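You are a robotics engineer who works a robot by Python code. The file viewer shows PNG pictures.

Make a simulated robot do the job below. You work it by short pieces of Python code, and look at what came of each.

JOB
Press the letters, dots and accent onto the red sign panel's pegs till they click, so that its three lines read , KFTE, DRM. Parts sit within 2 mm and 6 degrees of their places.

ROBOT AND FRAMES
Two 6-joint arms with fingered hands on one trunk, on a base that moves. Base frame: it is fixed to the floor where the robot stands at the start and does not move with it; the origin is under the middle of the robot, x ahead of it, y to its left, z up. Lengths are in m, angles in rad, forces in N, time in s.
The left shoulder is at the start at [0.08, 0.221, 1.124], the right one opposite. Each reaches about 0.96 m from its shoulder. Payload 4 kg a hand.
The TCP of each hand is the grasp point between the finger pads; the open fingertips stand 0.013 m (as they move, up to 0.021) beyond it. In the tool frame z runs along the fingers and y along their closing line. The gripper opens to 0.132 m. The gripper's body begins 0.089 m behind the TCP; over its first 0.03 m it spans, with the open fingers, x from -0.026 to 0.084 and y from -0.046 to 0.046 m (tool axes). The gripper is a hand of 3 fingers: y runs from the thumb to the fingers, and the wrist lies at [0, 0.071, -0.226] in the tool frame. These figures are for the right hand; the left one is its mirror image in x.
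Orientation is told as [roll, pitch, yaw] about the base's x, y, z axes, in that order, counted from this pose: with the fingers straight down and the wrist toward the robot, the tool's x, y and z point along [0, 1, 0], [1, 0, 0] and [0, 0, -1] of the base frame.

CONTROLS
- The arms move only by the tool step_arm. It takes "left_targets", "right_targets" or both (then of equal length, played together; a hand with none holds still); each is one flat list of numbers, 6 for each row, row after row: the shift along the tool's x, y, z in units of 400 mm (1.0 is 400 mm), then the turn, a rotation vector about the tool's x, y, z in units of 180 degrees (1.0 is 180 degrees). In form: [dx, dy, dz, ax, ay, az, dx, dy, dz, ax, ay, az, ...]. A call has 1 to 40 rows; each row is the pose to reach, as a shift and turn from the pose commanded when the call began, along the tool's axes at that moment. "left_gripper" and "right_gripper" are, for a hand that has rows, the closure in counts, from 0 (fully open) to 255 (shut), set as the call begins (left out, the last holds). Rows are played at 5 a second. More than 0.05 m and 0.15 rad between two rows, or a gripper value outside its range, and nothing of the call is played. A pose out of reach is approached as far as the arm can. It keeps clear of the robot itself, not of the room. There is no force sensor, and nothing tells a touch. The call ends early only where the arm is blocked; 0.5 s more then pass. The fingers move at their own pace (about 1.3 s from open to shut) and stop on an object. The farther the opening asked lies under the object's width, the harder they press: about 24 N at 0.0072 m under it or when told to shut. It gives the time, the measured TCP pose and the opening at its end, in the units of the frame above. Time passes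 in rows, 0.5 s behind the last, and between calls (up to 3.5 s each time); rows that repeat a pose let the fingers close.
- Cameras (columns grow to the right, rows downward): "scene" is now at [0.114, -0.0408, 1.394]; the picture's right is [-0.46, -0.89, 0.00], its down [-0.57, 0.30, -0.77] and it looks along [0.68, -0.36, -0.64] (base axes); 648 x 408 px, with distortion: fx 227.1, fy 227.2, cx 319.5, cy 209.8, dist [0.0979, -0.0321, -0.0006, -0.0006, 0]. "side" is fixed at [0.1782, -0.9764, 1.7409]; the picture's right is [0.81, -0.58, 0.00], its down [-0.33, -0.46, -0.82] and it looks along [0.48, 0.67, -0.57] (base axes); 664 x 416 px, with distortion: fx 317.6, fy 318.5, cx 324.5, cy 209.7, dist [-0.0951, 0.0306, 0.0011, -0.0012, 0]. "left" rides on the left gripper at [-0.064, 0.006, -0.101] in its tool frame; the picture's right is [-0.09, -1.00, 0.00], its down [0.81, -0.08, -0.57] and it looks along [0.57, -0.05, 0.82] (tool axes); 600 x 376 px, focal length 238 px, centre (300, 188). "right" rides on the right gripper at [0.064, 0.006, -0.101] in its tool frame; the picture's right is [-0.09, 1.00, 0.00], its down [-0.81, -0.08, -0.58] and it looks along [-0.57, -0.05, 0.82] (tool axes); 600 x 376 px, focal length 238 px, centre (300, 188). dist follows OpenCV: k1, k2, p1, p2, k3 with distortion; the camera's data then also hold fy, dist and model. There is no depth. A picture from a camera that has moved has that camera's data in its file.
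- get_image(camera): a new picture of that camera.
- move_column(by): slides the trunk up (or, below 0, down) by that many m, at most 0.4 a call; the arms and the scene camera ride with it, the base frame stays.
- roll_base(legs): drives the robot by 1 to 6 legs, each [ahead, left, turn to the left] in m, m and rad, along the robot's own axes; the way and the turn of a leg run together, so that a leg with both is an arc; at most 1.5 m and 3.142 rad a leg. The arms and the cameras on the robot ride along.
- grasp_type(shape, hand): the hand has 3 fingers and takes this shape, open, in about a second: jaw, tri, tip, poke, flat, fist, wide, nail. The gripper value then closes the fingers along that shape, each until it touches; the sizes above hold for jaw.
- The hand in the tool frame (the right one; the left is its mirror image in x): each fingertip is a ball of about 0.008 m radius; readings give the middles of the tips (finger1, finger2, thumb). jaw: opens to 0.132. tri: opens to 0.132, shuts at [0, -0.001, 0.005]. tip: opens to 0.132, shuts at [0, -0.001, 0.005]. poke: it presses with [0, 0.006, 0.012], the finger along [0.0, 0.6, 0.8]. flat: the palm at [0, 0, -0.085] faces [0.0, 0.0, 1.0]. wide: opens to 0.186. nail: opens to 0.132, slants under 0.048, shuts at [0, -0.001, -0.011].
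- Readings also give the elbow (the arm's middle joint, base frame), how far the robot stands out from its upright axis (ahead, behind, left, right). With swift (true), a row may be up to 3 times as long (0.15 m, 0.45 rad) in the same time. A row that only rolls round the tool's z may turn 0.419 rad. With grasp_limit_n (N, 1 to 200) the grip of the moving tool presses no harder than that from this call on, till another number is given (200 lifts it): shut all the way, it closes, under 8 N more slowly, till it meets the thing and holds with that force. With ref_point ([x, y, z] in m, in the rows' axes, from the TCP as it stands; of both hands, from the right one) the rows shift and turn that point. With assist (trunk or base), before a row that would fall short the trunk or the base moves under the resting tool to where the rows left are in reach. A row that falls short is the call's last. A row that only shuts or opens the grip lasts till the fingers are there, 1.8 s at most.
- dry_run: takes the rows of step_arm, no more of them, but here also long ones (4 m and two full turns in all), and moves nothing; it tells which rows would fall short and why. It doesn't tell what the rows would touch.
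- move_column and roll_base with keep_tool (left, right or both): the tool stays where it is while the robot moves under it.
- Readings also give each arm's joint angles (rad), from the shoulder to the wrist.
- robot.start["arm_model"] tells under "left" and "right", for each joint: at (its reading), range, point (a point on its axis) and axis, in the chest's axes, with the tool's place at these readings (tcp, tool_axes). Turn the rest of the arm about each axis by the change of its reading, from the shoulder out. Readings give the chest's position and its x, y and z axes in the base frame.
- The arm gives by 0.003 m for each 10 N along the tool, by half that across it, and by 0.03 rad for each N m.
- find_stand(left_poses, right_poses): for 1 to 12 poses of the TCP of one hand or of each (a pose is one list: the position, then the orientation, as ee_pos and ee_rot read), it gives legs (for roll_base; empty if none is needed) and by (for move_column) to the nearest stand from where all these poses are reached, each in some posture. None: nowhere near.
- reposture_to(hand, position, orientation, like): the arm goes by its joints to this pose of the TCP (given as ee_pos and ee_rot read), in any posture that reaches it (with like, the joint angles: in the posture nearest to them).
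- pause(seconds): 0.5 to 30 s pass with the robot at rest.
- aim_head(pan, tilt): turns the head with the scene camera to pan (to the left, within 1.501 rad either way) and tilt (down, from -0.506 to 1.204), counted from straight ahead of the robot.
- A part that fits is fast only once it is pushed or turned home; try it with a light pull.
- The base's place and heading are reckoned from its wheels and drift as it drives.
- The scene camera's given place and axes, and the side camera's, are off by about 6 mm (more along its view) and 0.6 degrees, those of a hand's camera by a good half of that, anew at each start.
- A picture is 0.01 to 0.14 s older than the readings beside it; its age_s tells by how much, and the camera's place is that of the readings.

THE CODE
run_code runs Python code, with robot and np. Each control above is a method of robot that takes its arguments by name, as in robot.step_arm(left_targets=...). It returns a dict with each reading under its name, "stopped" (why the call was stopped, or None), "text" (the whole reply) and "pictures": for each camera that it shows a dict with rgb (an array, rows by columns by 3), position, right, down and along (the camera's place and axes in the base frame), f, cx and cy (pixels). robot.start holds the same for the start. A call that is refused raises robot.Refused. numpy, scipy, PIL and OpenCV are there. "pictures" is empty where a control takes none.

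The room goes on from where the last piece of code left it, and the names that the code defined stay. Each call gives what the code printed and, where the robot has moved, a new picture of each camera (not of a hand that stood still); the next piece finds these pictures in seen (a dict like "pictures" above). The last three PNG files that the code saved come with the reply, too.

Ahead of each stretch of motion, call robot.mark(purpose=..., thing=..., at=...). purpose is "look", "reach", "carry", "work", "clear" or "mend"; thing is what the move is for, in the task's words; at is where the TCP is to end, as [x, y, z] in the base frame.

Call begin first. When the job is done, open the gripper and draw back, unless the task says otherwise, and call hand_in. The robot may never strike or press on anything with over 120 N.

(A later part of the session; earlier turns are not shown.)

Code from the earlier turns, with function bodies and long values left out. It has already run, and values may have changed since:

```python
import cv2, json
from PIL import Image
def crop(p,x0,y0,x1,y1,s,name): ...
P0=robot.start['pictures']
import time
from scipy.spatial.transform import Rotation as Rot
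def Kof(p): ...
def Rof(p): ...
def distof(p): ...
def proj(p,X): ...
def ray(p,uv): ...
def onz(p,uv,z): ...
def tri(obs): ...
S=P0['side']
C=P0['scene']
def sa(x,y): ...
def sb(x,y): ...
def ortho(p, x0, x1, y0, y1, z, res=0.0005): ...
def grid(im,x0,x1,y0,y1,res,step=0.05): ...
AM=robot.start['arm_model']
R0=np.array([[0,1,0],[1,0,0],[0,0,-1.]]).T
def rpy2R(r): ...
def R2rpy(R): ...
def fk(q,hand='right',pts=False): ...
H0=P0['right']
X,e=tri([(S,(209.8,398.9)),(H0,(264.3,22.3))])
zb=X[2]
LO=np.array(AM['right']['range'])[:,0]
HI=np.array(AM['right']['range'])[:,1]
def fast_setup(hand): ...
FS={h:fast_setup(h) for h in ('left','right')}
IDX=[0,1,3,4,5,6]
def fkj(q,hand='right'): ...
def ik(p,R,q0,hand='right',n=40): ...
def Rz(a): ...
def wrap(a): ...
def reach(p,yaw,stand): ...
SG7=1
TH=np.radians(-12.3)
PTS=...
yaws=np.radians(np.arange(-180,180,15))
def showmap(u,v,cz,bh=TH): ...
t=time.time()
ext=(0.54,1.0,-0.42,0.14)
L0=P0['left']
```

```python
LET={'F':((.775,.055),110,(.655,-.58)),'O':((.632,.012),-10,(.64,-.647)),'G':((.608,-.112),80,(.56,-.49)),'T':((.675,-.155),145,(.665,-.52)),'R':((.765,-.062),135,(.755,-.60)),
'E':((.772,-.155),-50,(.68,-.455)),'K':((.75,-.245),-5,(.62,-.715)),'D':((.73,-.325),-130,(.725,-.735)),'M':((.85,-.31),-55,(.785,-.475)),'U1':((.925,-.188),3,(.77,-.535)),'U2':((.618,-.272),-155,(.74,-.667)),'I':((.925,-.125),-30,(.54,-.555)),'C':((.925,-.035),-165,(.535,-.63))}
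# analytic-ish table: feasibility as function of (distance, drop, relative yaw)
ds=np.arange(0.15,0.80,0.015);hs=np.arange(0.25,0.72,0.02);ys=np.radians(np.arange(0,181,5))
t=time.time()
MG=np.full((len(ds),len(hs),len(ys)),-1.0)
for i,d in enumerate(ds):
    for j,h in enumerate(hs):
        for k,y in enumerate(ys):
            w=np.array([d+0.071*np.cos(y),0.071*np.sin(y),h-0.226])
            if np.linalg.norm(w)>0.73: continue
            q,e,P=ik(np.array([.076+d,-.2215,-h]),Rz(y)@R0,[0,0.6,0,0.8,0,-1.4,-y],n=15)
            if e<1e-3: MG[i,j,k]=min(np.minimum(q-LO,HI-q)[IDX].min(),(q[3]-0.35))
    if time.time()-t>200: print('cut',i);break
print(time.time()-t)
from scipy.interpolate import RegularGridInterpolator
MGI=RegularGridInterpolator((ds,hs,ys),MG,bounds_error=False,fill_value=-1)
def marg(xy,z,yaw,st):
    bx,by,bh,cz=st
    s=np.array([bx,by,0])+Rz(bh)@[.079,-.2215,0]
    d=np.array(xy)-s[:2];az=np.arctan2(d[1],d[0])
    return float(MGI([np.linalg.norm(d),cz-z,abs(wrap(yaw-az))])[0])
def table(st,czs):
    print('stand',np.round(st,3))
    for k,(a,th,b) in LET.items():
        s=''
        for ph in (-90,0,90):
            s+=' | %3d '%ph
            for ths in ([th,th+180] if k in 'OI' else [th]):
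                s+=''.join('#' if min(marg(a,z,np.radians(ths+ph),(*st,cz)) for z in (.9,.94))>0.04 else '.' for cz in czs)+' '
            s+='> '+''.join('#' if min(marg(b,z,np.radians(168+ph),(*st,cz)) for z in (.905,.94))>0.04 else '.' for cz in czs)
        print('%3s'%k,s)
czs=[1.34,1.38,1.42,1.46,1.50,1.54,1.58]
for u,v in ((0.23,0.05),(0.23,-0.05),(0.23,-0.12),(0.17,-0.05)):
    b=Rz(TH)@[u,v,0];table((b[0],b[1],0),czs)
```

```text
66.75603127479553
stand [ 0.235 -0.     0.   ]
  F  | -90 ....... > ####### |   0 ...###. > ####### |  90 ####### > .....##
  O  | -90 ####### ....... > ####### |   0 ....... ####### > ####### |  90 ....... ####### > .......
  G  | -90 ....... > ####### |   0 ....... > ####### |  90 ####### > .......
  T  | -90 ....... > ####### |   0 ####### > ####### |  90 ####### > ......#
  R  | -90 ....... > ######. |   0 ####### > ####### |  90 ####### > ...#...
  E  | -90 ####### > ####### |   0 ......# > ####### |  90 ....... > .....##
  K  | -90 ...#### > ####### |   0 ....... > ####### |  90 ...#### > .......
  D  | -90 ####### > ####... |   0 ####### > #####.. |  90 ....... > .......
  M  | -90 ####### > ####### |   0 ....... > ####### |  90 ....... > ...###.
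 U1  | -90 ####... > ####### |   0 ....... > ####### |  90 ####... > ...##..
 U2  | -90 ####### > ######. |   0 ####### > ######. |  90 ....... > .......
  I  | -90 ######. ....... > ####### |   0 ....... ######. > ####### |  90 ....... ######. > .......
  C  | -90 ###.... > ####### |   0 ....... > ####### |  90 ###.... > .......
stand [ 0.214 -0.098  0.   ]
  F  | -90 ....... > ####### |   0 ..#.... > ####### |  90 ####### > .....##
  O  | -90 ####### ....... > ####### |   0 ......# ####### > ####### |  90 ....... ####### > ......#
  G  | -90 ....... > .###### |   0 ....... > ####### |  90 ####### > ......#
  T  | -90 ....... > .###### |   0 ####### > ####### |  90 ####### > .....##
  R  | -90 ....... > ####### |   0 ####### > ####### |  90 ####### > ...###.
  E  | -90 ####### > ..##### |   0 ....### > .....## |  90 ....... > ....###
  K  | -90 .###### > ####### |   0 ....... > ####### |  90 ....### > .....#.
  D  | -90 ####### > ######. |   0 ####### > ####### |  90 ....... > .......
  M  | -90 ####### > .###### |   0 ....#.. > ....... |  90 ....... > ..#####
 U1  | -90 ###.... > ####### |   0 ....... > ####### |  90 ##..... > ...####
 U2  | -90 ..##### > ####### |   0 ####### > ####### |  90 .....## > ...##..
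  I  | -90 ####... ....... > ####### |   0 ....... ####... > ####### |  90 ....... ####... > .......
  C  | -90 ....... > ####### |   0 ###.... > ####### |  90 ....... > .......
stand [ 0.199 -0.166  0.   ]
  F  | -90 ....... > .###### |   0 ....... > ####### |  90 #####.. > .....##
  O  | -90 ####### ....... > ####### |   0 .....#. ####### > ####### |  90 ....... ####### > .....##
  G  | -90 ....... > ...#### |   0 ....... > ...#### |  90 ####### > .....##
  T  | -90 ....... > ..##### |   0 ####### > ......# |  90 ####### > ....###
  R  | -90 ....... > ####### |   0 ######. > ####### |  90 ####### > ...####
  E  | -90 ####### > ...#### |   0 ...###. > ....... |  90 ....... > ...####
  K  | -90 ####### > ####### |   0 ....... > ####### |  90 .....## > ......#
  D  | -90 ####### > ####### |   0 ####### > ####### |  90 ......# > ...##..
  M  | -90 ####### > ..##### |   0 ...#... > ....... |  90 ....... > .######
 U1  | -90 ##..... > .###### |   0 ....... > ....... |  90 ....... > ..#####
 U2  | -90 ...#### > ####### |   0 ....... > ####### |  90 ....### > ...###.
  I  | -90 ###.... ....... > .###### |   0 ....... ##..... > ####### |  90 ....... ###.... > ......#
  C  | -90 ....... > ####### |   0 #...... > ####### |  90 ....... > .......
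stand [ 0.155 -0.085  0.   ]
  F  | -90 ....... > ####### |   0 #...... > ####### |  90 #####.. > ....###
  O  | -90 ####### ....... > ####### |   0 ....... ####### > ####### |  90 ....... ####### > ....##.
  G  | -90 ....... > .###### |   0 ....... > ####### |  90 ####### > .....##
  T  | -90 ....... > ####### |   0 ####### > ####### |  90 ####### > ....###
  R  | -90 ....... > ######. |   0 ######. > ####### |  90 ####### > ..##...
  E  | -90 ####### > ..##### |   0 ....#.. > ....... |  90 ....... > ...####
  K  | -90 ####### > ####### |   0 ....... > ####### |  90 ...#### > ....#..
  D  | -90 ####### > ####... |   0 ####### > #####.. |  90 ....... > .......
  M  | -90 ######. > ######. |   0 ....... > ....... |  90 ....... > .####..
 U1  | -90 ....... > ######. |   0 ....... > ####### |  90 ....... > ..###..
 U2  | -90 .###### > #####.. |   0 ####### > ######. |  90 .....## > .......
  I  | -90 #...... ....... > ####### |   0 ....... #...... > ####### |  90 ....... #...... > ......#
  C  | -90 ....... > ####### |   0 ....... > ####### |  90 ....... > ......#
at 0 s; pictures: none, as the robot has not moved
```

```python
ST=robot.start
def upd(r):
    global ST
    ST=r
    if r.get('stopped'): print('STOPPED:',r['stopped'])
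    return r
def brief(r=None):
    r=r or ST
    print('t',r['clock'],'tcp',r['right_ee_pos'],'rot',np.round(np.degrees(r['right_ee_rot']),2),'w',r['right_gripper_width'],'q',r['right_joint angles'],'chest',r['chest position'])
robot.mark(purpose='reach',thing='the letters on the mat',at=[0.505,-0.22,1.513])
upd(robot.move_column(by=0.33));brief()
upd(robot.roll_base(legs=[[0.228,-0.015,0.0]]));print(ST['text'])
```

```text
t 4.8 tcp [0.2748, -0.1989, 1.513] rot [-0.11  0.    0.11] w 0.1318 q [-0.079, 1.372, 0.0, 2.217, -0.056, 1.998, 0.038] chest [0.0056, 0.0008, 1.4512]
clock: 7.4
left_ee_pos: [0.9144, 0.4274, 0.9224]
left_ee_rot: [0.185, -0.464, -0.043]
left_gripper_width: 0.132
left_shape: jaw
left_fingertips: [[-0.0115, 0.0742, 0.0045], [0.012, 0.074, 0.0048], [-0.0002, -0.0754, 0.0034]]
left_joint angles: [0.311, 0.632, 0.0, 1.005, -0.22, -1.805, -0.286]
left_elbow: [0.5421, 0.2805, 1.169]
right_ee_pos: [0.5013, -0.2156, 1.513]
right_ee_rot: [-0.001, 0.007, 0.0]
right_gripper_width: 0.1318
right_shape: jaw
right_fingertips: [[0.0119, 0.0742, 0.0047], [-0.0117, 0.0745, 0.0054], [0.0004, -0.0746, 0.004]]
right_joint angles: [-0.077, 1.372, 0.0, 2.215, -0.054, 1.998, 0.037]
right_elbow: [0.6771, -0.2056, 1.4135]
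trunk travel left (down, up): [-0.704, 0.136]
robot x, y, heading: [0.2242, -0.0158, 0.004]
stands out: [0.77, 0.29, 0.466, 0.297]
chest position: [0.2312, -0.0149, 1.452]
chest axes: [[1.0, -0.0001, -0.0044], [0.0001, 1.0, -0.0006], [0.0044, 0.0006, 1.0]]
head pan, tilt: [-0.482, 0.693]
at 7 s; pictures: scene, right, left, side
```

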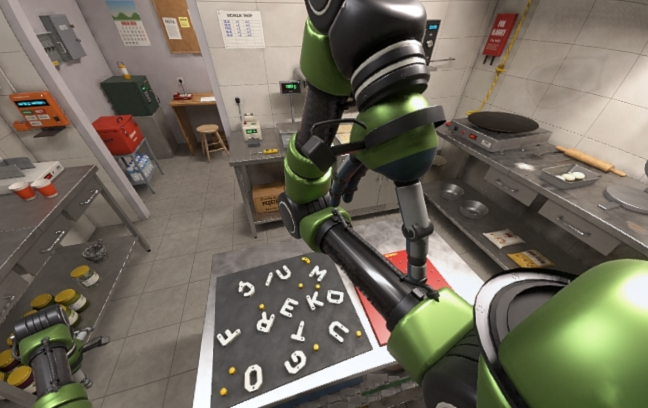

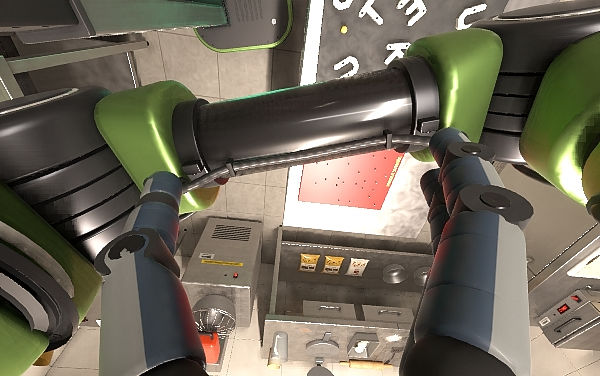

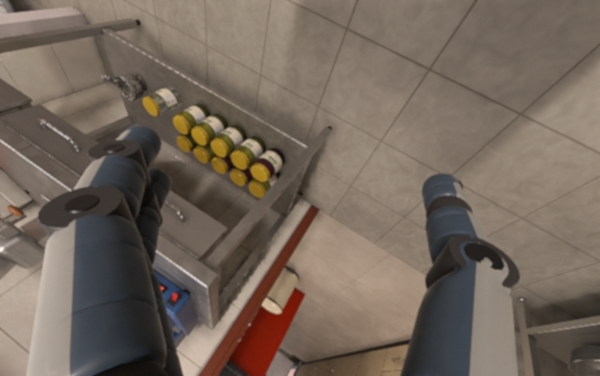

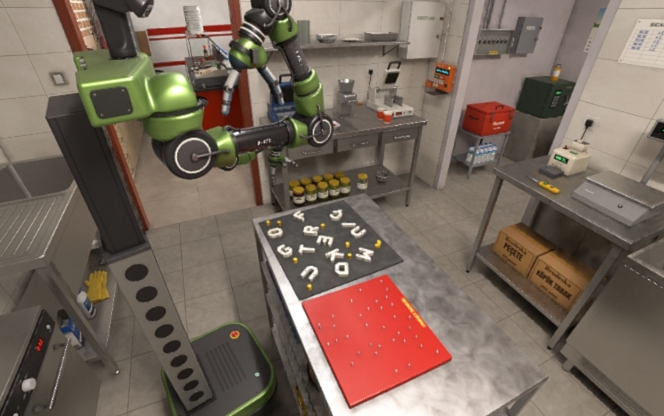

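```python
P1=dict(seen)
def chest(r=None):
    r=r or ST
    A=np.array(r['chest axes']).T;u,s,vt=np.linalg.svd(A)
    return np.array(r['chest position']),u@vt
def ikw(p,R,q0=None):
    c,A=chest()
    pc=A.T@(np.array(p)-c);Rc=A.T@R
    if q0 is None:
        az=np.arctan2(pc[1]+.22,pc[0]-.076);yaw=np.arctan2(Rc[1,1],Rc[0,1])
        q0=[-az,0.6,0,0.8,0,-1.4,-wrap(yaw-az)]
    q,e,P=ik(pc,Rc,q0)
    return q,e,np.minimum(q-LO,HI-q)[IDX].min(),P@A.T+c
def fkw(q):
    c,A=chest();p,R,J,P=fkj(q);return A@p+c,A@R
def Ry(a): return Rot.from_rotvec([0,a,0]).as_matrix()
def Rx(a): return Rot.from_rotvec([a,0,0]).as_matrix()
def down(yawdeg): return Rz(np.radians(yawdeg))@R0
# nominal hand camera in the tool frame
def tool(r=None):
    r=r or ST
    return np.array(r['right_ee_pos']),rpy2R(r['right_ee_rot'])
p,R=tool();h=seen['right']
print(R.T@(h['position']-p),(Rof(h)@R))
p,R=tool(robot.start);h=P0['right']
print(R.T@(h['position']-p),(Rof(h)@R))
CT=np.array([0.064,0.006,-0.101]);CR=Rof(h)@R
def vcam(p,R):
    M=CR@R.T
    return dict(position=p+R@CT,right=M[0],down=M[1],along=M[2],f=238.5,cx=300.,cy=188.)
pan=[(.838,-.445,.89),(.757,-.795,.89),(.44,-.725,.89),(.518,-.375,.89)]
for yaw in (78,100,168):
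  for tilt in (0,10,20):
    R=down(yaw)@Ry(np.radians(tilt))
    for p in ([0.58,-0.575,1.06],[0.62,-0.59,1.06],[.63,-.64,1.06]):
        q,e,m,P=ikw(p,R)
        v=vcam(np.array(p),R)
        print(yaw,tilt,p,np.round(q,2),round(m,2),np.round(v['along'],2),np.round(proj(v,pan)).astype(int).tolist())
```

```text
[ 0.06459903  0.00529356 -0.10100418] [[-0.09375289  0.99559111 -0.00295535]
 [-0.81522146 -0.07847115 -0.57380854]
 [-0.5715106  -0.05138695  0.81898414]]
[ 0.06458807  0.00602919 -0.1024    ] [[-0.0938835   0.99558051  0.00231061]
 [-0.81415089 -0.07543844 -0.57573202]
 [-0.57301327 -0.05593292  0.81763519]]
78 0 [0.58, -0.575, 1.06] [ 0.75  0.2   0.    2.09 -0.6  -1.82 -2.41] 0.19 [ 0.55 -0.17 -0.82] [[427, 230], [205, 241], [88, -14], [517, -64]]
78 0 [0.62, -0.59, 1.06] [ 0.72  0.29  0.    1.96 -0.62 -1.8  -2.36] 0.2 [ 0.55 -0.17 -0.82] [[438, 209], [201, 222], [63, -87], [553, -152]]
78 0 [0.63, -0.64, 1.06] [ 0.78  0.38  0.    1.81 -0.58 -1.73 -2.37] 0.27 [ 0.55 -0.17 -0.82] [[475, 196], [227, 210], [106, -138], [648, -215]]
78 10 [0.58, -0.575, 1.06] [ 0.71  0.27  0.    1.97 -0.72 -1.89 -2.49] 0.11 [ 0.4  -0.14 -0.9 ] [[436, 262], [202, 272], [119, 28], [491, -11]]
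78 10 [0.62, -0.59, 1.06] [ 0.67  0.36  0.    1.83 -0.73 -1.88 -2.44] 0.13 [ 0.4  -0.14 -0.9 ] [[445, 239], [199, 251], [106, -27], [511, -75]]
78 10 [0.63, -0.64, 1.06] [ 0.74  0.46  0.    1.68 -0.69 -1.8  -2.44] 0.21 [ 0.4  -0.14 -0.9 ] [[482, 225], [226, 238], [147, -63], [579, -117]]
78 20 [0.58, -0.575, 1.06] [ 0.67  0.33  0.    1.84 -0.84 -1.95 -2.57] 0.06 [ 0.24 -0.11 -0.96] [[448, 298], [196, 306], [140, 64], [473, 31]]
78 20 [0.62, -0.59, 1.06] [ 0.64  0.43  0.    1.69 -0.83 -1.93 -2.51] 0.08 [ 0.24 -0.11 -0.96] [[455, 271], [195, 281], [136, 20], [484, -18]]
78 20 [0.63, -0.64, 1.06] [ 0.7   0.53  0.    1.53 -0.8  -1.84 -2.5 ] 0.16 [ 0.24 -0.11 -0.96] [[493, 256], [224, 267], [174, -8], [537, -49]]
100 0 [0.58, -0.575, 1.06] [ 0.8   0.15  0.    2.15 -0.37 -1.68 -2.71] 0.3 [ 0.57  0.04 -0.82] [[363, 255], [142, 206], [109, -128], [511, 43]]
100 0 [0.62, -0.59, 1.06] [ 0.76  0.24  0.    2.02 -0.39 -1.66 -2.66] 0.34 [ 0.57  0.04 -0.82] [[378, 239], [144, 184], [109, -226], [554, -8]]
100 0 [0.63, -0.64, 1.06] [ 0.82  0.34  0.    1.88 -0.36 -1.6  -2.69] 0.31 [ 0.57  0.04 -0.82] [[410, 237], [179, 180], [187, -244], [617, -17]]
100 10 [0.58, -0.575, 1.06] [ 0.72  0.2   0.    2.07 -0.54 -1.74 -2.77] 0.24 [ 0.43  0.02 -0.9 ] [[369, 290], [141, 232], [148, -57], [498, 76]]
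100 10 [0.62, -0.59, 1.06] [ 0.69  0.29  0.    1.94 -0.55 -1.71 -2.72] 0.28 [ 0.43  0.02 -0.9 ] [[384, 272], [146, 209], [157, -120], [530, 33]]
100 10 [0.63, -0.64, 1.06] [ 0.75  0.38  0.    1.79 -0.52 -1.64 -2.74] 0.26 [ 0.43  0.02 -0.9 ] [[418, 270], [181, 205], [218, -132], [586, 26]]
100 20 [0.58, -0.575, 1.06] [ 0.65  0.24  0.    1.98 -0.7  -1.77 -2.83] 0.18 [ 0.26 -0.01 -0.96] [[377, 331], [136, 259], [174, -3], [489, 106]]
100 20 [0.62, -0.59, 1.06] [ 0.62  0.34  0.    1.83 -0.7  -1.75 -2.78] 0.22 [ 0.26 -0.01 -0.96] [[392, 309], [144, 234], [187, -49], [515, 68]]
100 20 [0.63, -0.64, 1.06] [ 0.69  0.43  0.    1.69 -0.67 -1.67 -2.79] 0.21 [ 0.26 -0.01 -0.96] [[429, 307], [181, 231], [237, -57], [566, 62]]
168 0 [0.58, -0.575, 1.06] [ 1.01  0.17  0.    2.12  0.49 -1.74  2.56] 0.27 [ 0.17  0.55 -0.82] [[168, 227], [-31, -140], [440, -212], [380, 213]]
168 0 [0.62, -0.59, 1.06] [ 0.95  0.25  0.    2.01  0.45 -1.69  2.59] 0.32 [ 0.17  0.55 -0.82] [[196, 228], [31, -135], [506, -205], [408, 214]]
168 0 [0.63, -0.64, 1.06] [ 0.99  0.36  0.    1.85  0.47 -1.66  2.53] 0.35 [ 0.17  0.55 -0.82] [[217, 247], [97, -48], [509, -100], [416, 235]]
168 10 [0.58, -0.575, 1.06] [ 0.93  0.1   0.    2.2   0.33 -1.65  2.49] 0.36 [ 0.14  0.4  -0.9 ] [[166, 255], [38, -64], [414, -114], [384, 243]]
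168 10 [0.62, -0.59, 1.06] [ 0.87  0.19  0.    2.09  0.3  -1.61  2.53] 0.4 [ 0.14  0.4  -0.9 ] [[194, 257], [87, -61], [467, -110], [414, 244]]
168 10 [0.63, -0.64, 1.06] [ 0.93  0.29  0.    1.94  0.33 -1.58  2.47] 0.43 [ 0.14  0.4  -0.9 ] [[214, 279], [130, 2], [479, -38], [424, 268]]
168 20 [0.58, -0.575, 1.06] [ 0.85  0.03  0.    2.26  0.17 -1.53  2.44] 0.31 [ 0.11  0.24 -0.96] [[159, 286], [83, -8], [399, -46], [391, 274]]
168 20 [0.62, -0.59, 1.06] [ 0.79  0.12  0.    2.14  0.14 -1.5   2.48] 0.42 [ 0.11  0.24 -0.96] [[189, 288], [123, -6], [443, -43], [422, 277]]
168 20 [0.63, -0.64, 1.06] [ 0.86  0.22  0.    2.    0.18 -1.48  2.42] 0.53 [ 0.11  0.24 -0.96] [[208, 314], [153, 42], [460, 10], [436, 305]]
at 7 s; pictures: none, as the robot has not moved
```

```python
R=down(84)@Ry(np.radians(16));p=np.array([0.58,-0.56,1.06])
q,e,m,P=ikw(p,R);print(q,m,P)
robot.mark(purpose='look',thing="the red sign panel's pegs",at=p.tolist())
try:
    upd(robot.reposture_to(hand='right',position=p.tolist(),orientation=R2rpy(R).tolist(),like=q.tolist()));brief()
except robot.Refused as ex: print('refused',ex)
```

```text
[ 0.64948448  0.26381112  0.          1.95878258 -0.77045242 -1.90173022
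 -2.60038198] 0.10539977993060834 [[ 0.30763456 -0.23644534  1.55569759]
 [ 0.3075144  -0.23638925  1.45209719]
 [ 0.41416561 -0.31775286  1.09984175]
 [ 0.50178058 -0.38423277  1.13592013]
 [ 0.64916225 -0.4961299   1.27689092]
 [ 0.62982735 -0.53934905  1.22530045]]
t 15.7 tcp [0.5806, -0.5598, 1.0592] rot [15.81  0.11 84.11] w 0.1318 q [0.651, 0.264, 0.0, 1.962, -0.768, -1.899, -2.601] chest [0.2286, -0.0161, 1.4522]
at 16 s; pictures: scene, right, side
```

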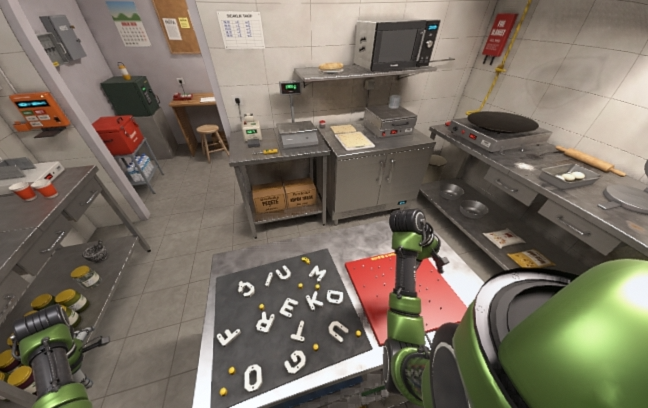

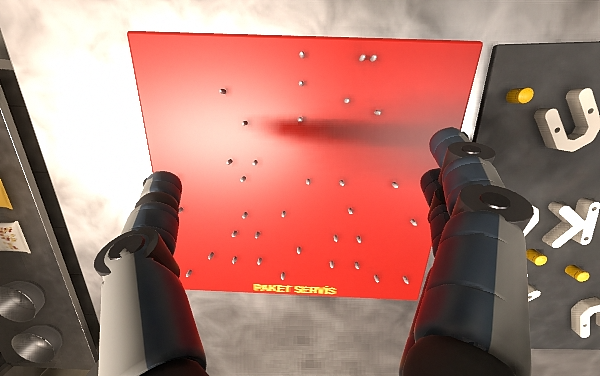

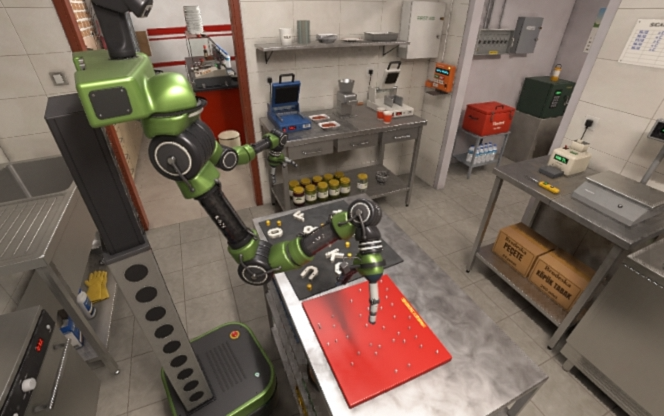

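```python
LOG=[]
def keep(tag,pic=None):
    pic=pic or seen['right']
    p,R=tool()
    LOG.append(dict(tag=tag,pic=pic,p=p,R=R,q=np.array(ST['right_joint angles']),chest=chest(),w=ST['right_gripper_width'],tips=np.array(ST['right_fingertips'])))
    print('view',len(LOG)-1,tag,'cam in tool',np.round(R.T@(pic['position']-p),4),'rot diff deg',np.round(np.degrees(Rot.from_matrix((Rof(pic)@R).T@CR).as_rotvec()),2))
    return pic
h=keep('panel survey')
P2=dict(seen)
crop(h,150,30,450,310,4,'a.png')
ext=(0.42,0.88,-0.83,-0.2)
Image.fromarray(grid(ortho(h,*ext,0.895,0.0005),*ext,0.0005)).save('b.png')
crop(h,470,40,600,260,5,'c.png')
h2=robot.get_image(camera='right')['pictures']['right']
print(h2['position'],h['position'],np.abs(h2['rgb'].astype(int)-h['rgb']).mean())
```

```text
view 0 panel survey cam in tool [ 0.0648  0.0057 -0.102 ] rot diff deg [-0.11  0.08 -0.06]
[ 0.5468 -0.5504  1.175 ] [ 0.5468 -0.5504  1.175 ] 10.225118203309693
at 16 s; pictures: a.png, b.png, c.png
```

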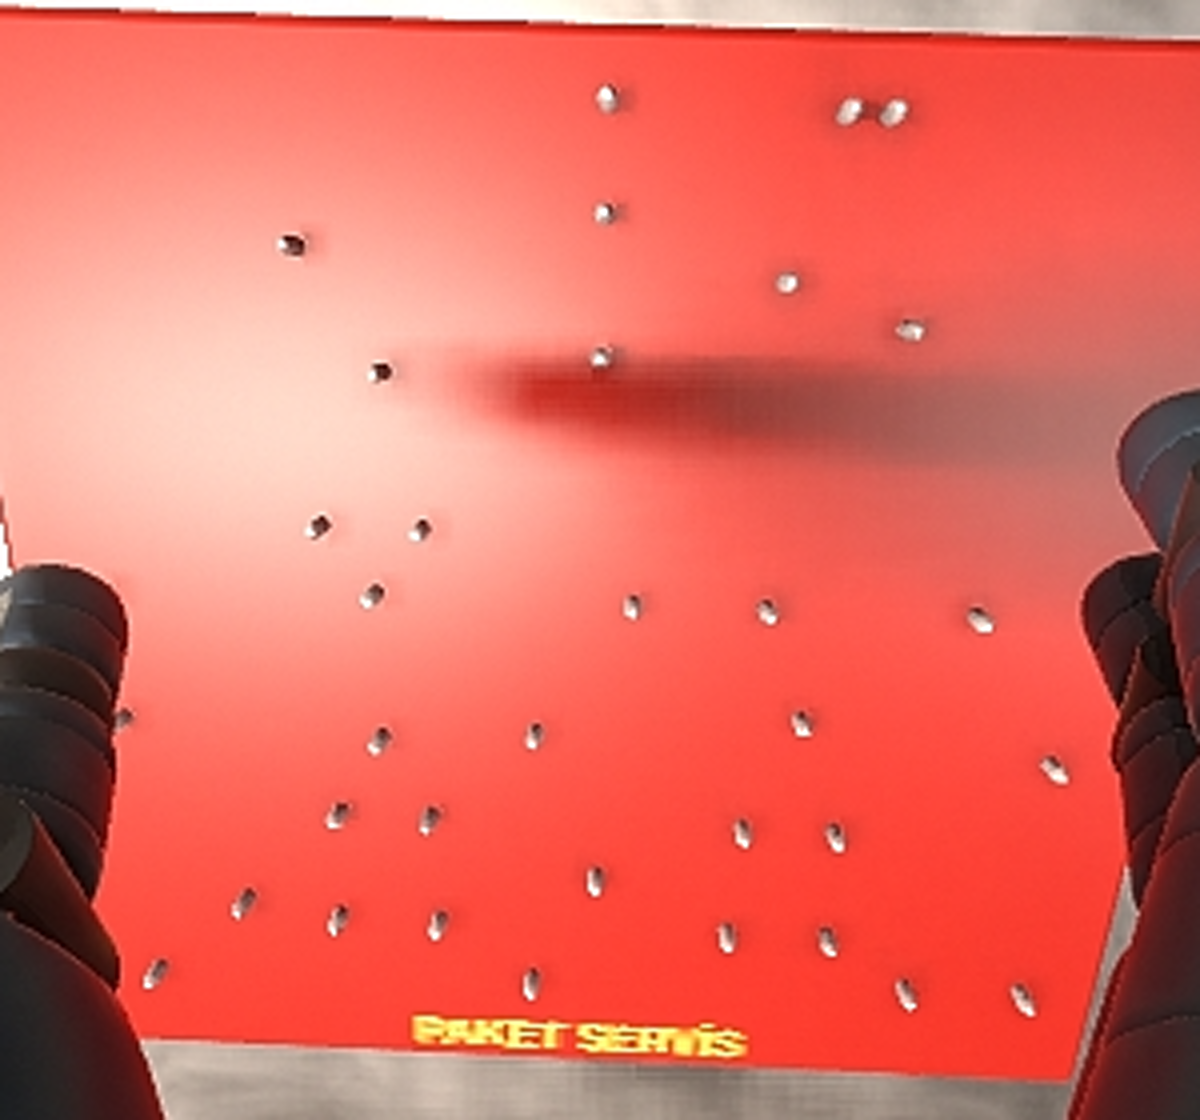

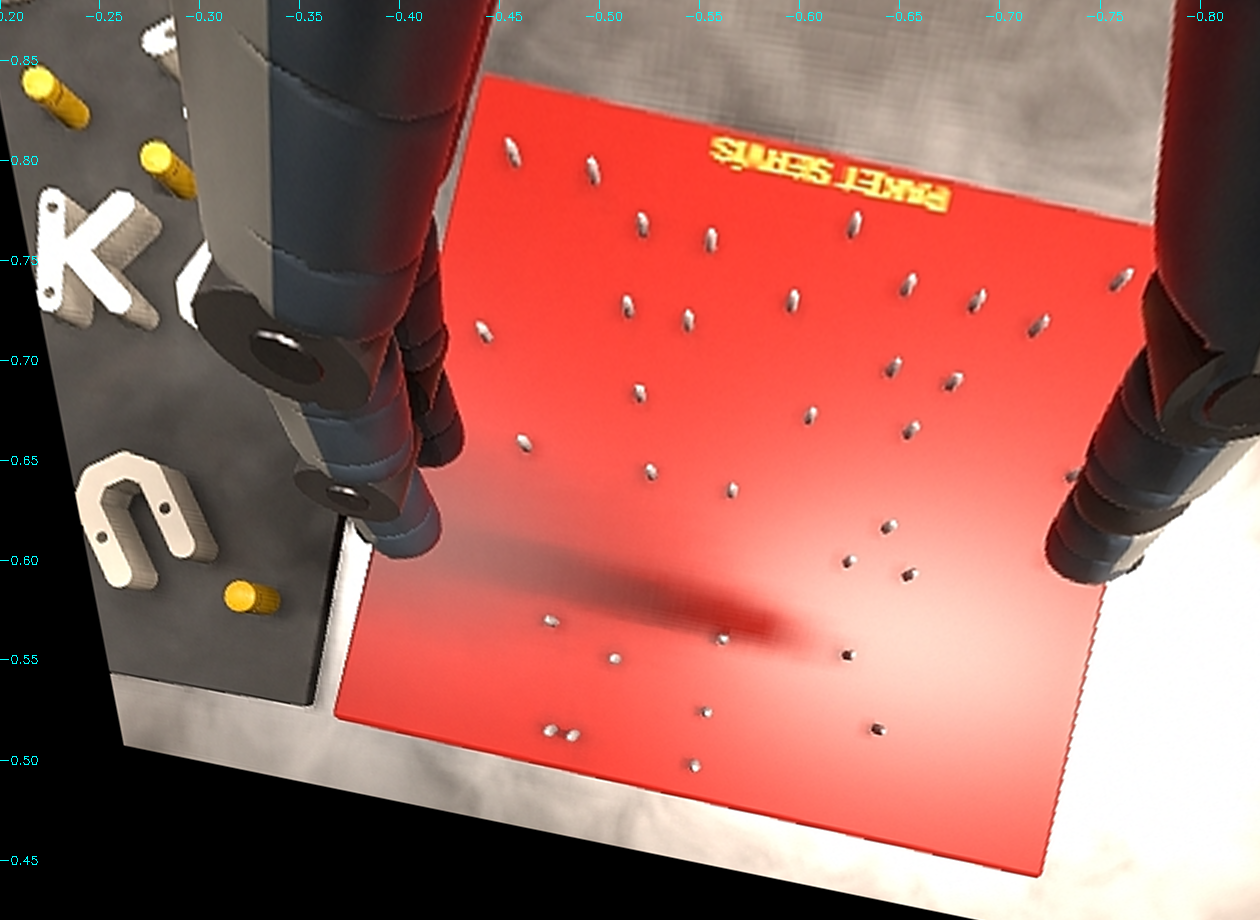

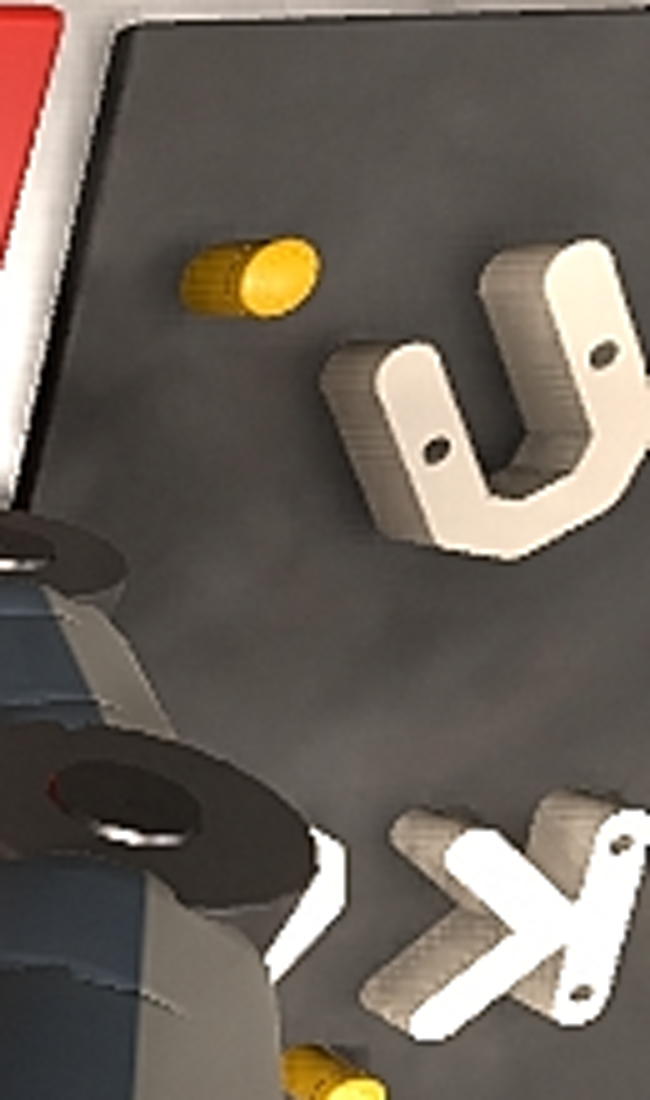

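```python
CMD=[np.array([0.58,-0.56,1.06]),down(84)@Ry(np.radians(16))]
def rv(R): return Rot.from_matrix(R).as_rotvec()
def rm(v): return Rot.from_rotvec(v).as_matrix()
def rows_from(poses):
    p0,Rc=CMD;out=[]
    for p,R in poses:
        out+=list(Rc.T@(p-p0)/0.4)+list(rv(Rc.T@R)/np.pi)
    return [float(x) for x in out]
def retime(dense,vmax=0.044,wmax=0.135,acc=0.34,lim=None):
    # dense: list of (p,R); returns rows with smooth start and stop; lim: optional per-sample speed limit (m per row)
    P=np.array([d[0] for d in dense]);n=len(P)
    dl=np.linalg.norm(np.diff(P,axis=0),axis=1)
    da=np.array([np.linalg.norm(cv2.Rodrigues(dense[i][1].T@dense[i+1][1])[0]) for i in range(n-1)])
    ds=np.maximum(np.maximum(dl/vmax,da/wmax),1e-9)
    v=np.ones(n)
    if lim is not None:
        for i in range(n-1):
            if dl[i]>1e-9: v[i]=min(1,lim[i]/(dl[i]/ds[i]))
    v[0]=v[-1]=0.02
    for i in range(n-1): v[i+1]=min(v[i+1],np.sqrt(v[i]**2+2*acc*ds[i]))
    for i in range(n-2,-1,-1): v[i]=min(v[i],np.sqrt(v[i+1]**2+2*acc*ds[i]))
    T=np.r_[0,np.cumsum(2*ds/(v[1:]+v[:-1]))];N=max(1,int(np.ceil(T[-1])))
    out=[]
    for k in range(1,N+1):
        f=np.interp(T[-1]*k/N,T,np.arange(n));i=min(int(f),n-2);f-=i
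        out.append((P[i]*(1-f)+P[i+1]*f,dense[i][1]@rm(f*rv(dense[i][1].T@dense[i+1][1]))))
    return out
def line(a,b,n=60):
    w=rv(a[1].T@b[1])
    return [(a[0]+(b[0]-a[0])*s,a[1]@rm(w*s)) for s in np.linspace(0,1,n)]
def check(poses,verbose=True):
    q=np.array(ST['right_joint angles']);mm=9;ez=9;dq=0;em=0
    for p,R in poses:
        q1,e,m,P=ikw(p,R,q);dq=max(dq,np.abs(q1-q).max());q=q1;mm=min(mm,m);ez=min(ez,P[2,2]);em=max(em,e)
    if verbose: print('rows',len(poses),'margin %.2f elbow z %.2f maxdq %.2f err %.4f'%(mm,ez,dq,em),'qend',np.round(q,2))
    return mm>0.02 and em<1e-3 and ez>1.0
def play(poses,grip=None,force=False,**kw):
    if not check(poses) and not force: raise RuntimeError('path not ok')
    for i in range(0,len(poses),40):
        part=poses[i:i+40];a=dict(right_targets=rows_from(part),**kw)
        if grip is not None: a['right_gripper']=int(round(grip))
        r=upd(robot.step_arm(**a))
        CMD[0],CMD[1]=part[-1][0].copy(),part[-1][1].copy()
        p,R=tool()
        print('t',r['clock'],'tcp',p,'err mm',np.round((p-CMD[0])*1000,1),'deg',np.round(np.degrees(rv(R@CMD[1].T)),2),'w',r['right_gripper_width'],'chest z',r['chest position'][2])
        if r.get('stopped'): print(r['text']);break
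    return r
def snap(tag=None):
    r=robot.get_image(camera='right');pic=r['pictures']['right']
    if 'right_ee_pos' in r: upd(r)
    return keep(tag,pic) if tag else pic
r=robot.get_image(camera='right');print(r.keys())
ims=[robot.get_image(camera='right')['pictures']['right']['rgb'].astype(float) for i in range(4)]
print([round(i.mean(),1) for i in ims],h['rgb'].mean(),[round(float((i-ims[0])[60:120,330:360].std()),2) for i in ims])
cen={k:v[0] for k,v in LET.items()};cen['acc']=(.94,-.295)
for yaw,tilt,p in ((110,15,[0.66,-0.2,1.09]),(120,15,[0.68,-0.2,1.09]),(135,15,[0.72,-0.2,1.09]),(140,10,[0.70,-0.24,1.09]),(120,0,[0.62,-0.22,1.09]),(140,0,[0.66,-0.27,1.08])):
    R=down(yaw)@Ry(np.radians(tilt));q,e,m,P=ikw(p,R);v=vcam(np.array(p),R)
    print(yaw,tilt,p,round(m,2),{k:np.round(proj(v,[*c,0.9])[0]).astype(int).tolist() for k,c in cen.items()})
```

```text
dict_keys(['stopped', 'text', 'taken', 'pictures'])
[np.float64(126.0), np.float64(131.3), np.float64(121.9), np.float64(127.1)] 137.14101063829787 [0.0, 3.39, 2.52, 1.29]
110 15 [0.66, -0.2, 1.09] -0.25 {'F': [450, 253], 'O': [472, 153], 'G': [387, 108], 'T': [335, 152], 'R': [378, 229], 'E': [314, 217], 'K': [255, 187], 'D': [199, 158], 'M': [200, 237], 'U1': [269, 293], 'U2': [254, 79], 'I': [306, 302], 'C': [358, 313], 'acc': [203, 286]}
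120 15 [0.68, -0.2, 1.09] -0.15 {'F': [430, 262], 'O': [469, 167], 'G': [396, 107], 'T': [338, 143], 'R': [366, 227], 'E': [305, 206], 'K': [251, 165], 'D': [197, 125], 'M': [183, 208], 'U1': [245, 277], 'U2': [270, 53], 'I': [282, 291], 'C': [331, 310], 'acc': [178, 259]}
135 15 [0.72, -0.2, 1.09] 0.01 {'F': [408, 269], 'O': [469, 184], 'G': [421, 106], 'T': [356, 126], 'R': [358, 220], 'E': [305, 183], 'K': [261, 126], 'D': [216, 67], 'M': [176, 153], 'U1': [222, 243], 'U2': [314, 12], 'I': [256, 266], 'C': [300, 296], 'acc': [154, 208]}
140 10 [0.7, -0.24, 1.09] 0.09 {'F': [396, 278], 'O': [461, 210], 'G': [427, 138], 'T': [363, 151], 'R': [356, 234], 'E': [310, 198], 'K': [273, 143], 'D': [233, 83], 'M': [187, 161], 'U1': [226, 245], 'U2': [336, 40], 'I': [256, 267], 'C': [295, 295], 'acc': [161, 209]}
120 0 [0.62, -0.22, 1.09] -0.07 {'F': [405, 241], 'O': [446, 169], 'G': [384, 118], 'T': [328, 149], 'R': [352, 217], 'E': [298, 201], 'K': [246, 169], 'D': [191, 134], 'M': [187, 204], 'U1': [248, 254], 'U2': [258, 66], 'I': [279, 263], 'C': [321, 275], 'acc': [187, 243]}
140 0 [0.66, -0.27, 1.08] 0.17 {'F': [381, 265], 'O': [443, 212], 'G': [416, 151], 'T': [354, 162], 'R': [345, 231], 'E': [303, 203], 'K': [266, 156], 'D': [224, 101], 'M': [183, 172], 'U1': [226, 242], 'U2': [328, 59], 'I': [255, 258], 'C': [291, 279], 'acc': [163, 213]}
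at 16 s; pictures: none, as the robot has not moved
```

```python
tgt=(np.array([0.715,-0.235,1.07]),down(140)@Ry(np.radians(10)))
poses=retime(line(CMD,tgt))
robot.mark(purpose='reach',thing='letter D',at=tgt[0].tolist())
play(poses)
```

```text
rows 11 margin 0.09 elbow z 1.09 maxdq 0.11 err 0.0000 qend [-0.2   0.19  0.    2.11 -0.66 -1.86 -2.64]
t 19.0 tcp [ 0.7154 -0.2353  1.0703] err mm [ 0.4 -0.3  0.3] deg [-0.2   0.16 -0.26] w 0.1318 chest z 1.4513
at 19 s; pictures: scene, right, side
```

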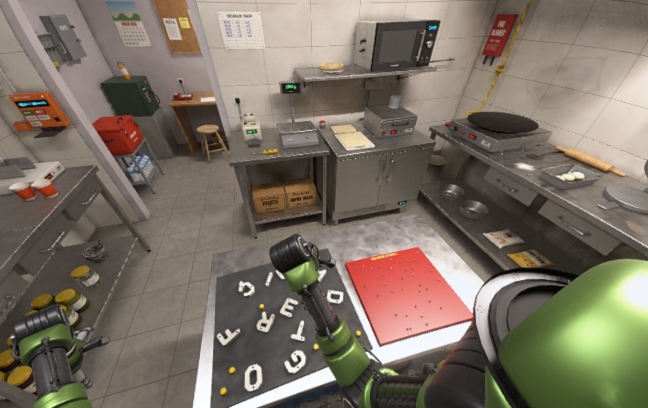

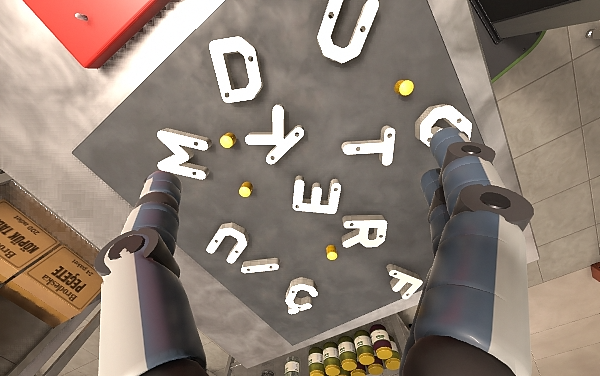

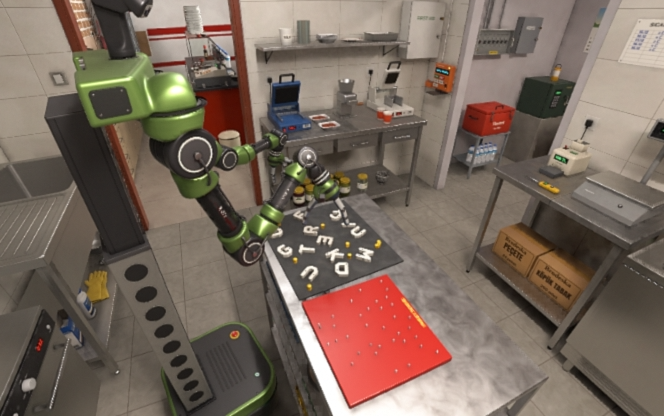

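```python
def avgpic(n=4):
    ps=[robot.get_image(camera='right')['pictures']['right'] for i in range(n)]
    p=dict(ps[0]);p['rgb']=np.clip(np.mean([x['rgb'].astype(float) for x in ps],0)+.5,0,255).astype(np.uint8)
    return p
h1=keep('mat survey',avgpic())
h0=LOG[0]['pic']
def blob(pic,uv,r=4,dark=True):
    g=pic['rgb'].astype(float).mean(2);u,v=uv
    for it in range(3):
        x0,y0=int(round(u)),int(round(v))
        ys,xs=np.mgrid[y0-r-1:y0+r+2,x0-r-1:x0+r+2];G=g[ys,xs]
        m=(xs-u)**2+(ys-v)**2<=r*r
        hi=np.percentile(G[m],75);lo=G[m].min()
        w=np.clip(hi-G-0.15*(hi-lo),0,0.6*(hi-lo))*m
        u,v=(w*xs).sum()/w.sum(),(w*ys).sum()/w.sum()
    return np.array([u,v])
prs=[((557,129.5),(331,14.5)),((590.5,110.5),(362,29)),((594,208.5),(298,135)),((586,238),(271,160))]
for a,b in prs:
    a=blob(h0,a,4 if a[1]<150 else 3);b=blob(h1,b,4)
    print(a,b,*tri([(h0,a),(h1,b)]))
crop(h1,130,0,480,190,4,'a.png')
crop(h1,180,160,440,330,5,'b.png')
ext=(0.54,1.0,-0.42,0.14)
Image.fromarray(grid(ortho(h1,*ext,0.905,0.0004),*ext,0.0004)).save('c.png')
```

```text
view 1 mat survey cam in tool [ 0.0652  0.0058 -0.1025] rot diff deg [-0.08 -0.09 -0.16]
[556.84800167 129.68053705] [330.58207625  14.79170665] [ 0.62471486 -0.28715607  0.9001134 ] [array([-0.06,  0.08]), array([ 0.08, -0.04])]
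[590.19461535 110.54517982] [362.23546682  28.60367065] [ 0.61039293 -0.25636296  0.90018482] [array([-0.06,  0.06]), array([ 0.07, -0.03])]
[593.68881344 208.48698917] [296.46531651 133.94569829] [ 0.73127663 -0.22969393  0.89940374] [array([-0.09,  0.15]), array([ 0.15, -0.06])]
[585.81580333 238.20511943] [272.0694809  157.46725789] [ 0.7734414  -0.23076919  0.89911612] [array([-0.09,  0.23]), array([ 0.23, -0.1 ])]
at 19 s; pictures: a.png, b.png, c.png
```

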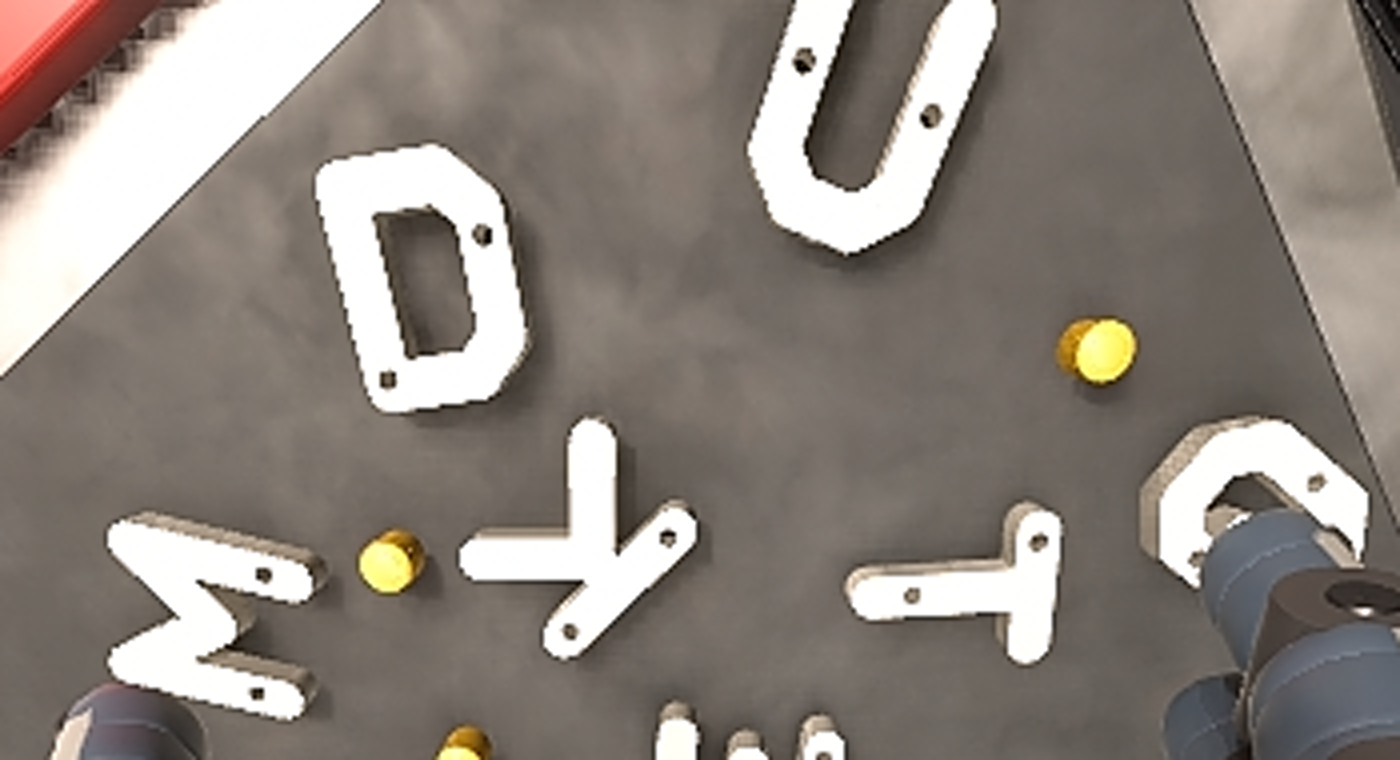

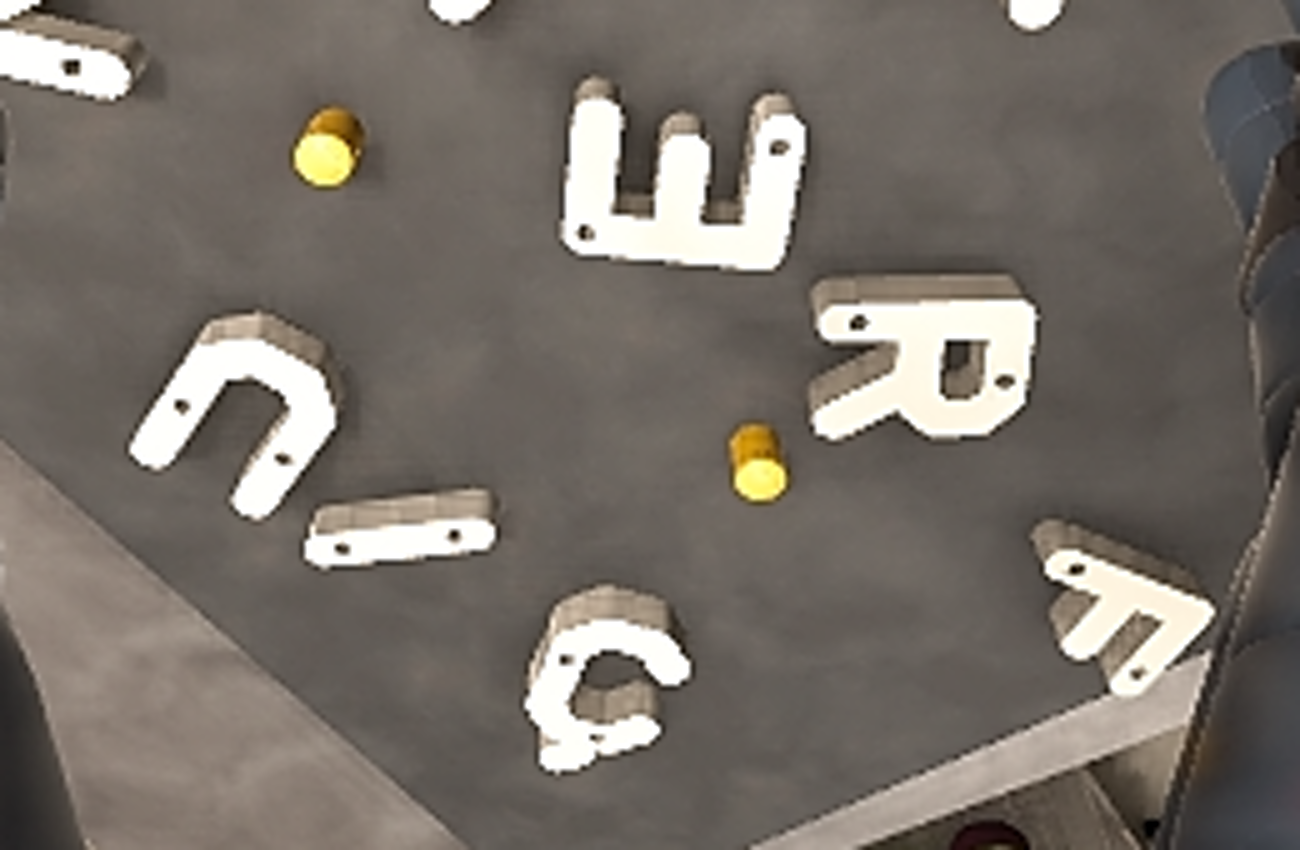

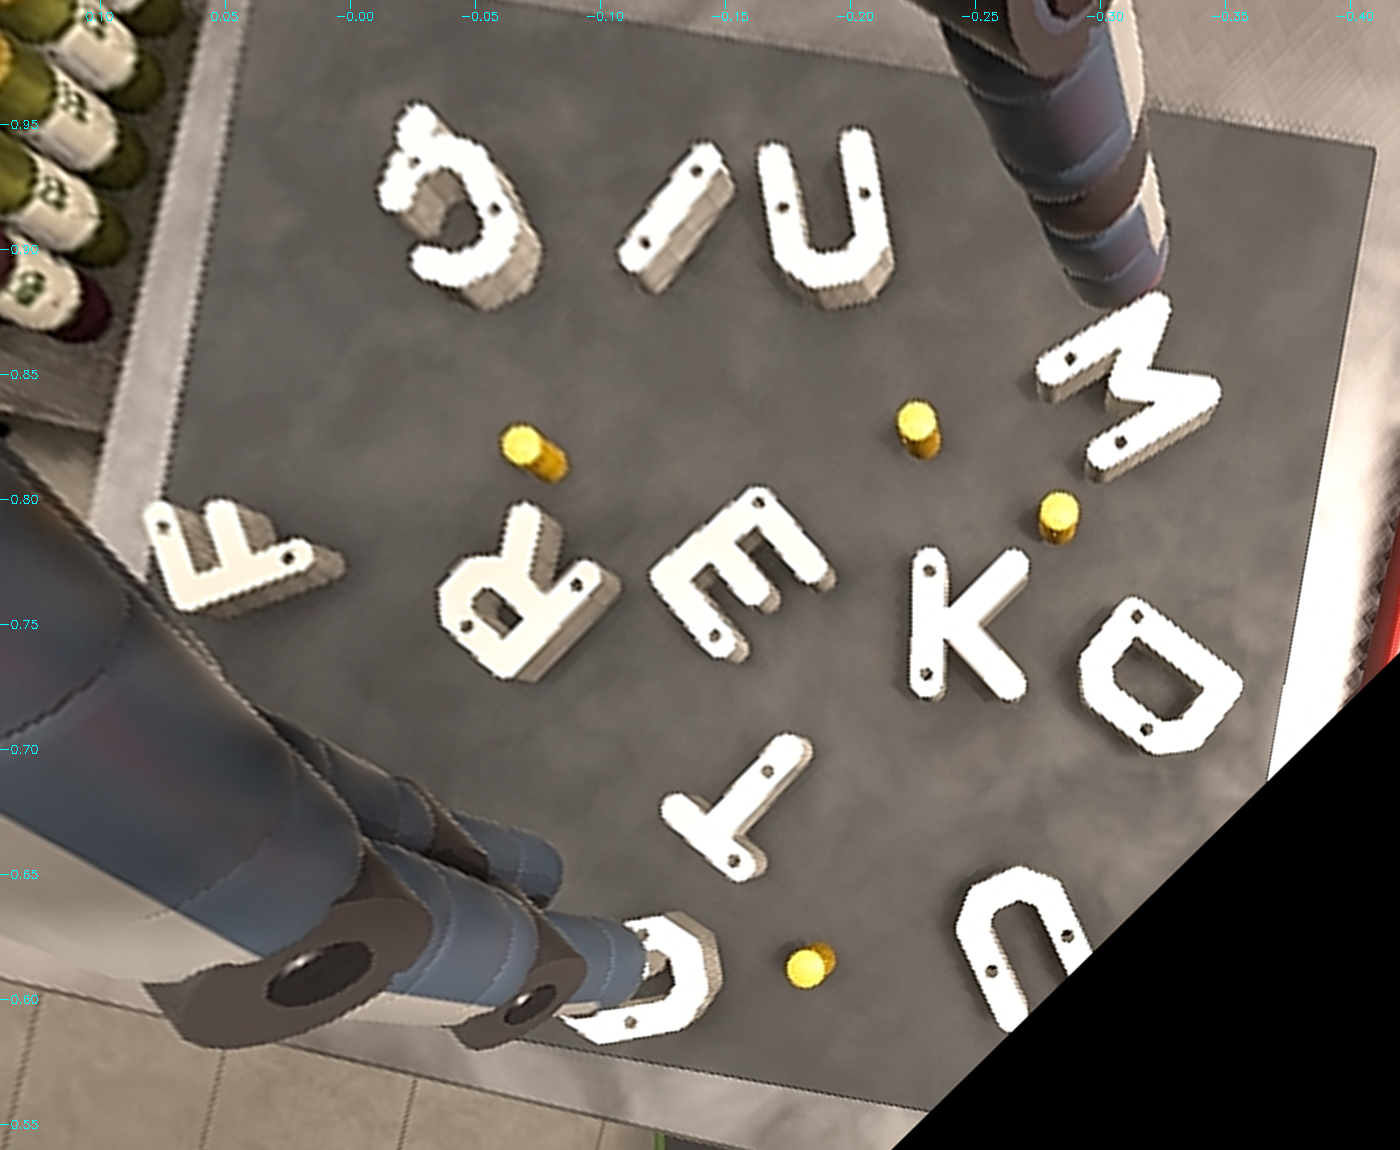

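```python
def zoom(pic,u,v,r,s,pts=None):
    im=pic['rgb'] if isinstance(pic,dict) else pic
    M=np.array([[1/s,0,u-r],[0,1/s,v-r]])
    c=cv2.warpAffine(im,M,(int(2*r*s),int(2*r*s)),flags=cv2.INTER_CUBIC|cv2.WARP_INVERSE_MAP)
    if pts is not None:
        for x,y in pts: cv2.circle(c,(int(round((x-u+r)*s*16)),int(round((y-v+r)*s*16))),24,(0,255,0),-1,cv2.LINE_AA,4)
    return c
def sheet(ims,name,nc=3):
    while len(ims)%nc: ims=ims+[np.zeros_like(ims[0])]
    Image.fromarray(np.vstack([np.hstack(ims[i:i+nc]) for i in range(0,len(ims),nc)])).save(name)
sheet([zoom(h0,485,50,20,10),zoom(h1,88,60,20,10),zoom(h1,80,18,20,10),zoom(h0,413,222,20,10),zoom(h0,568,105,25,8),zoom(h0,520,96,20,10)],'a.png')
```

```text
at 19 s; pictures: a.png
```

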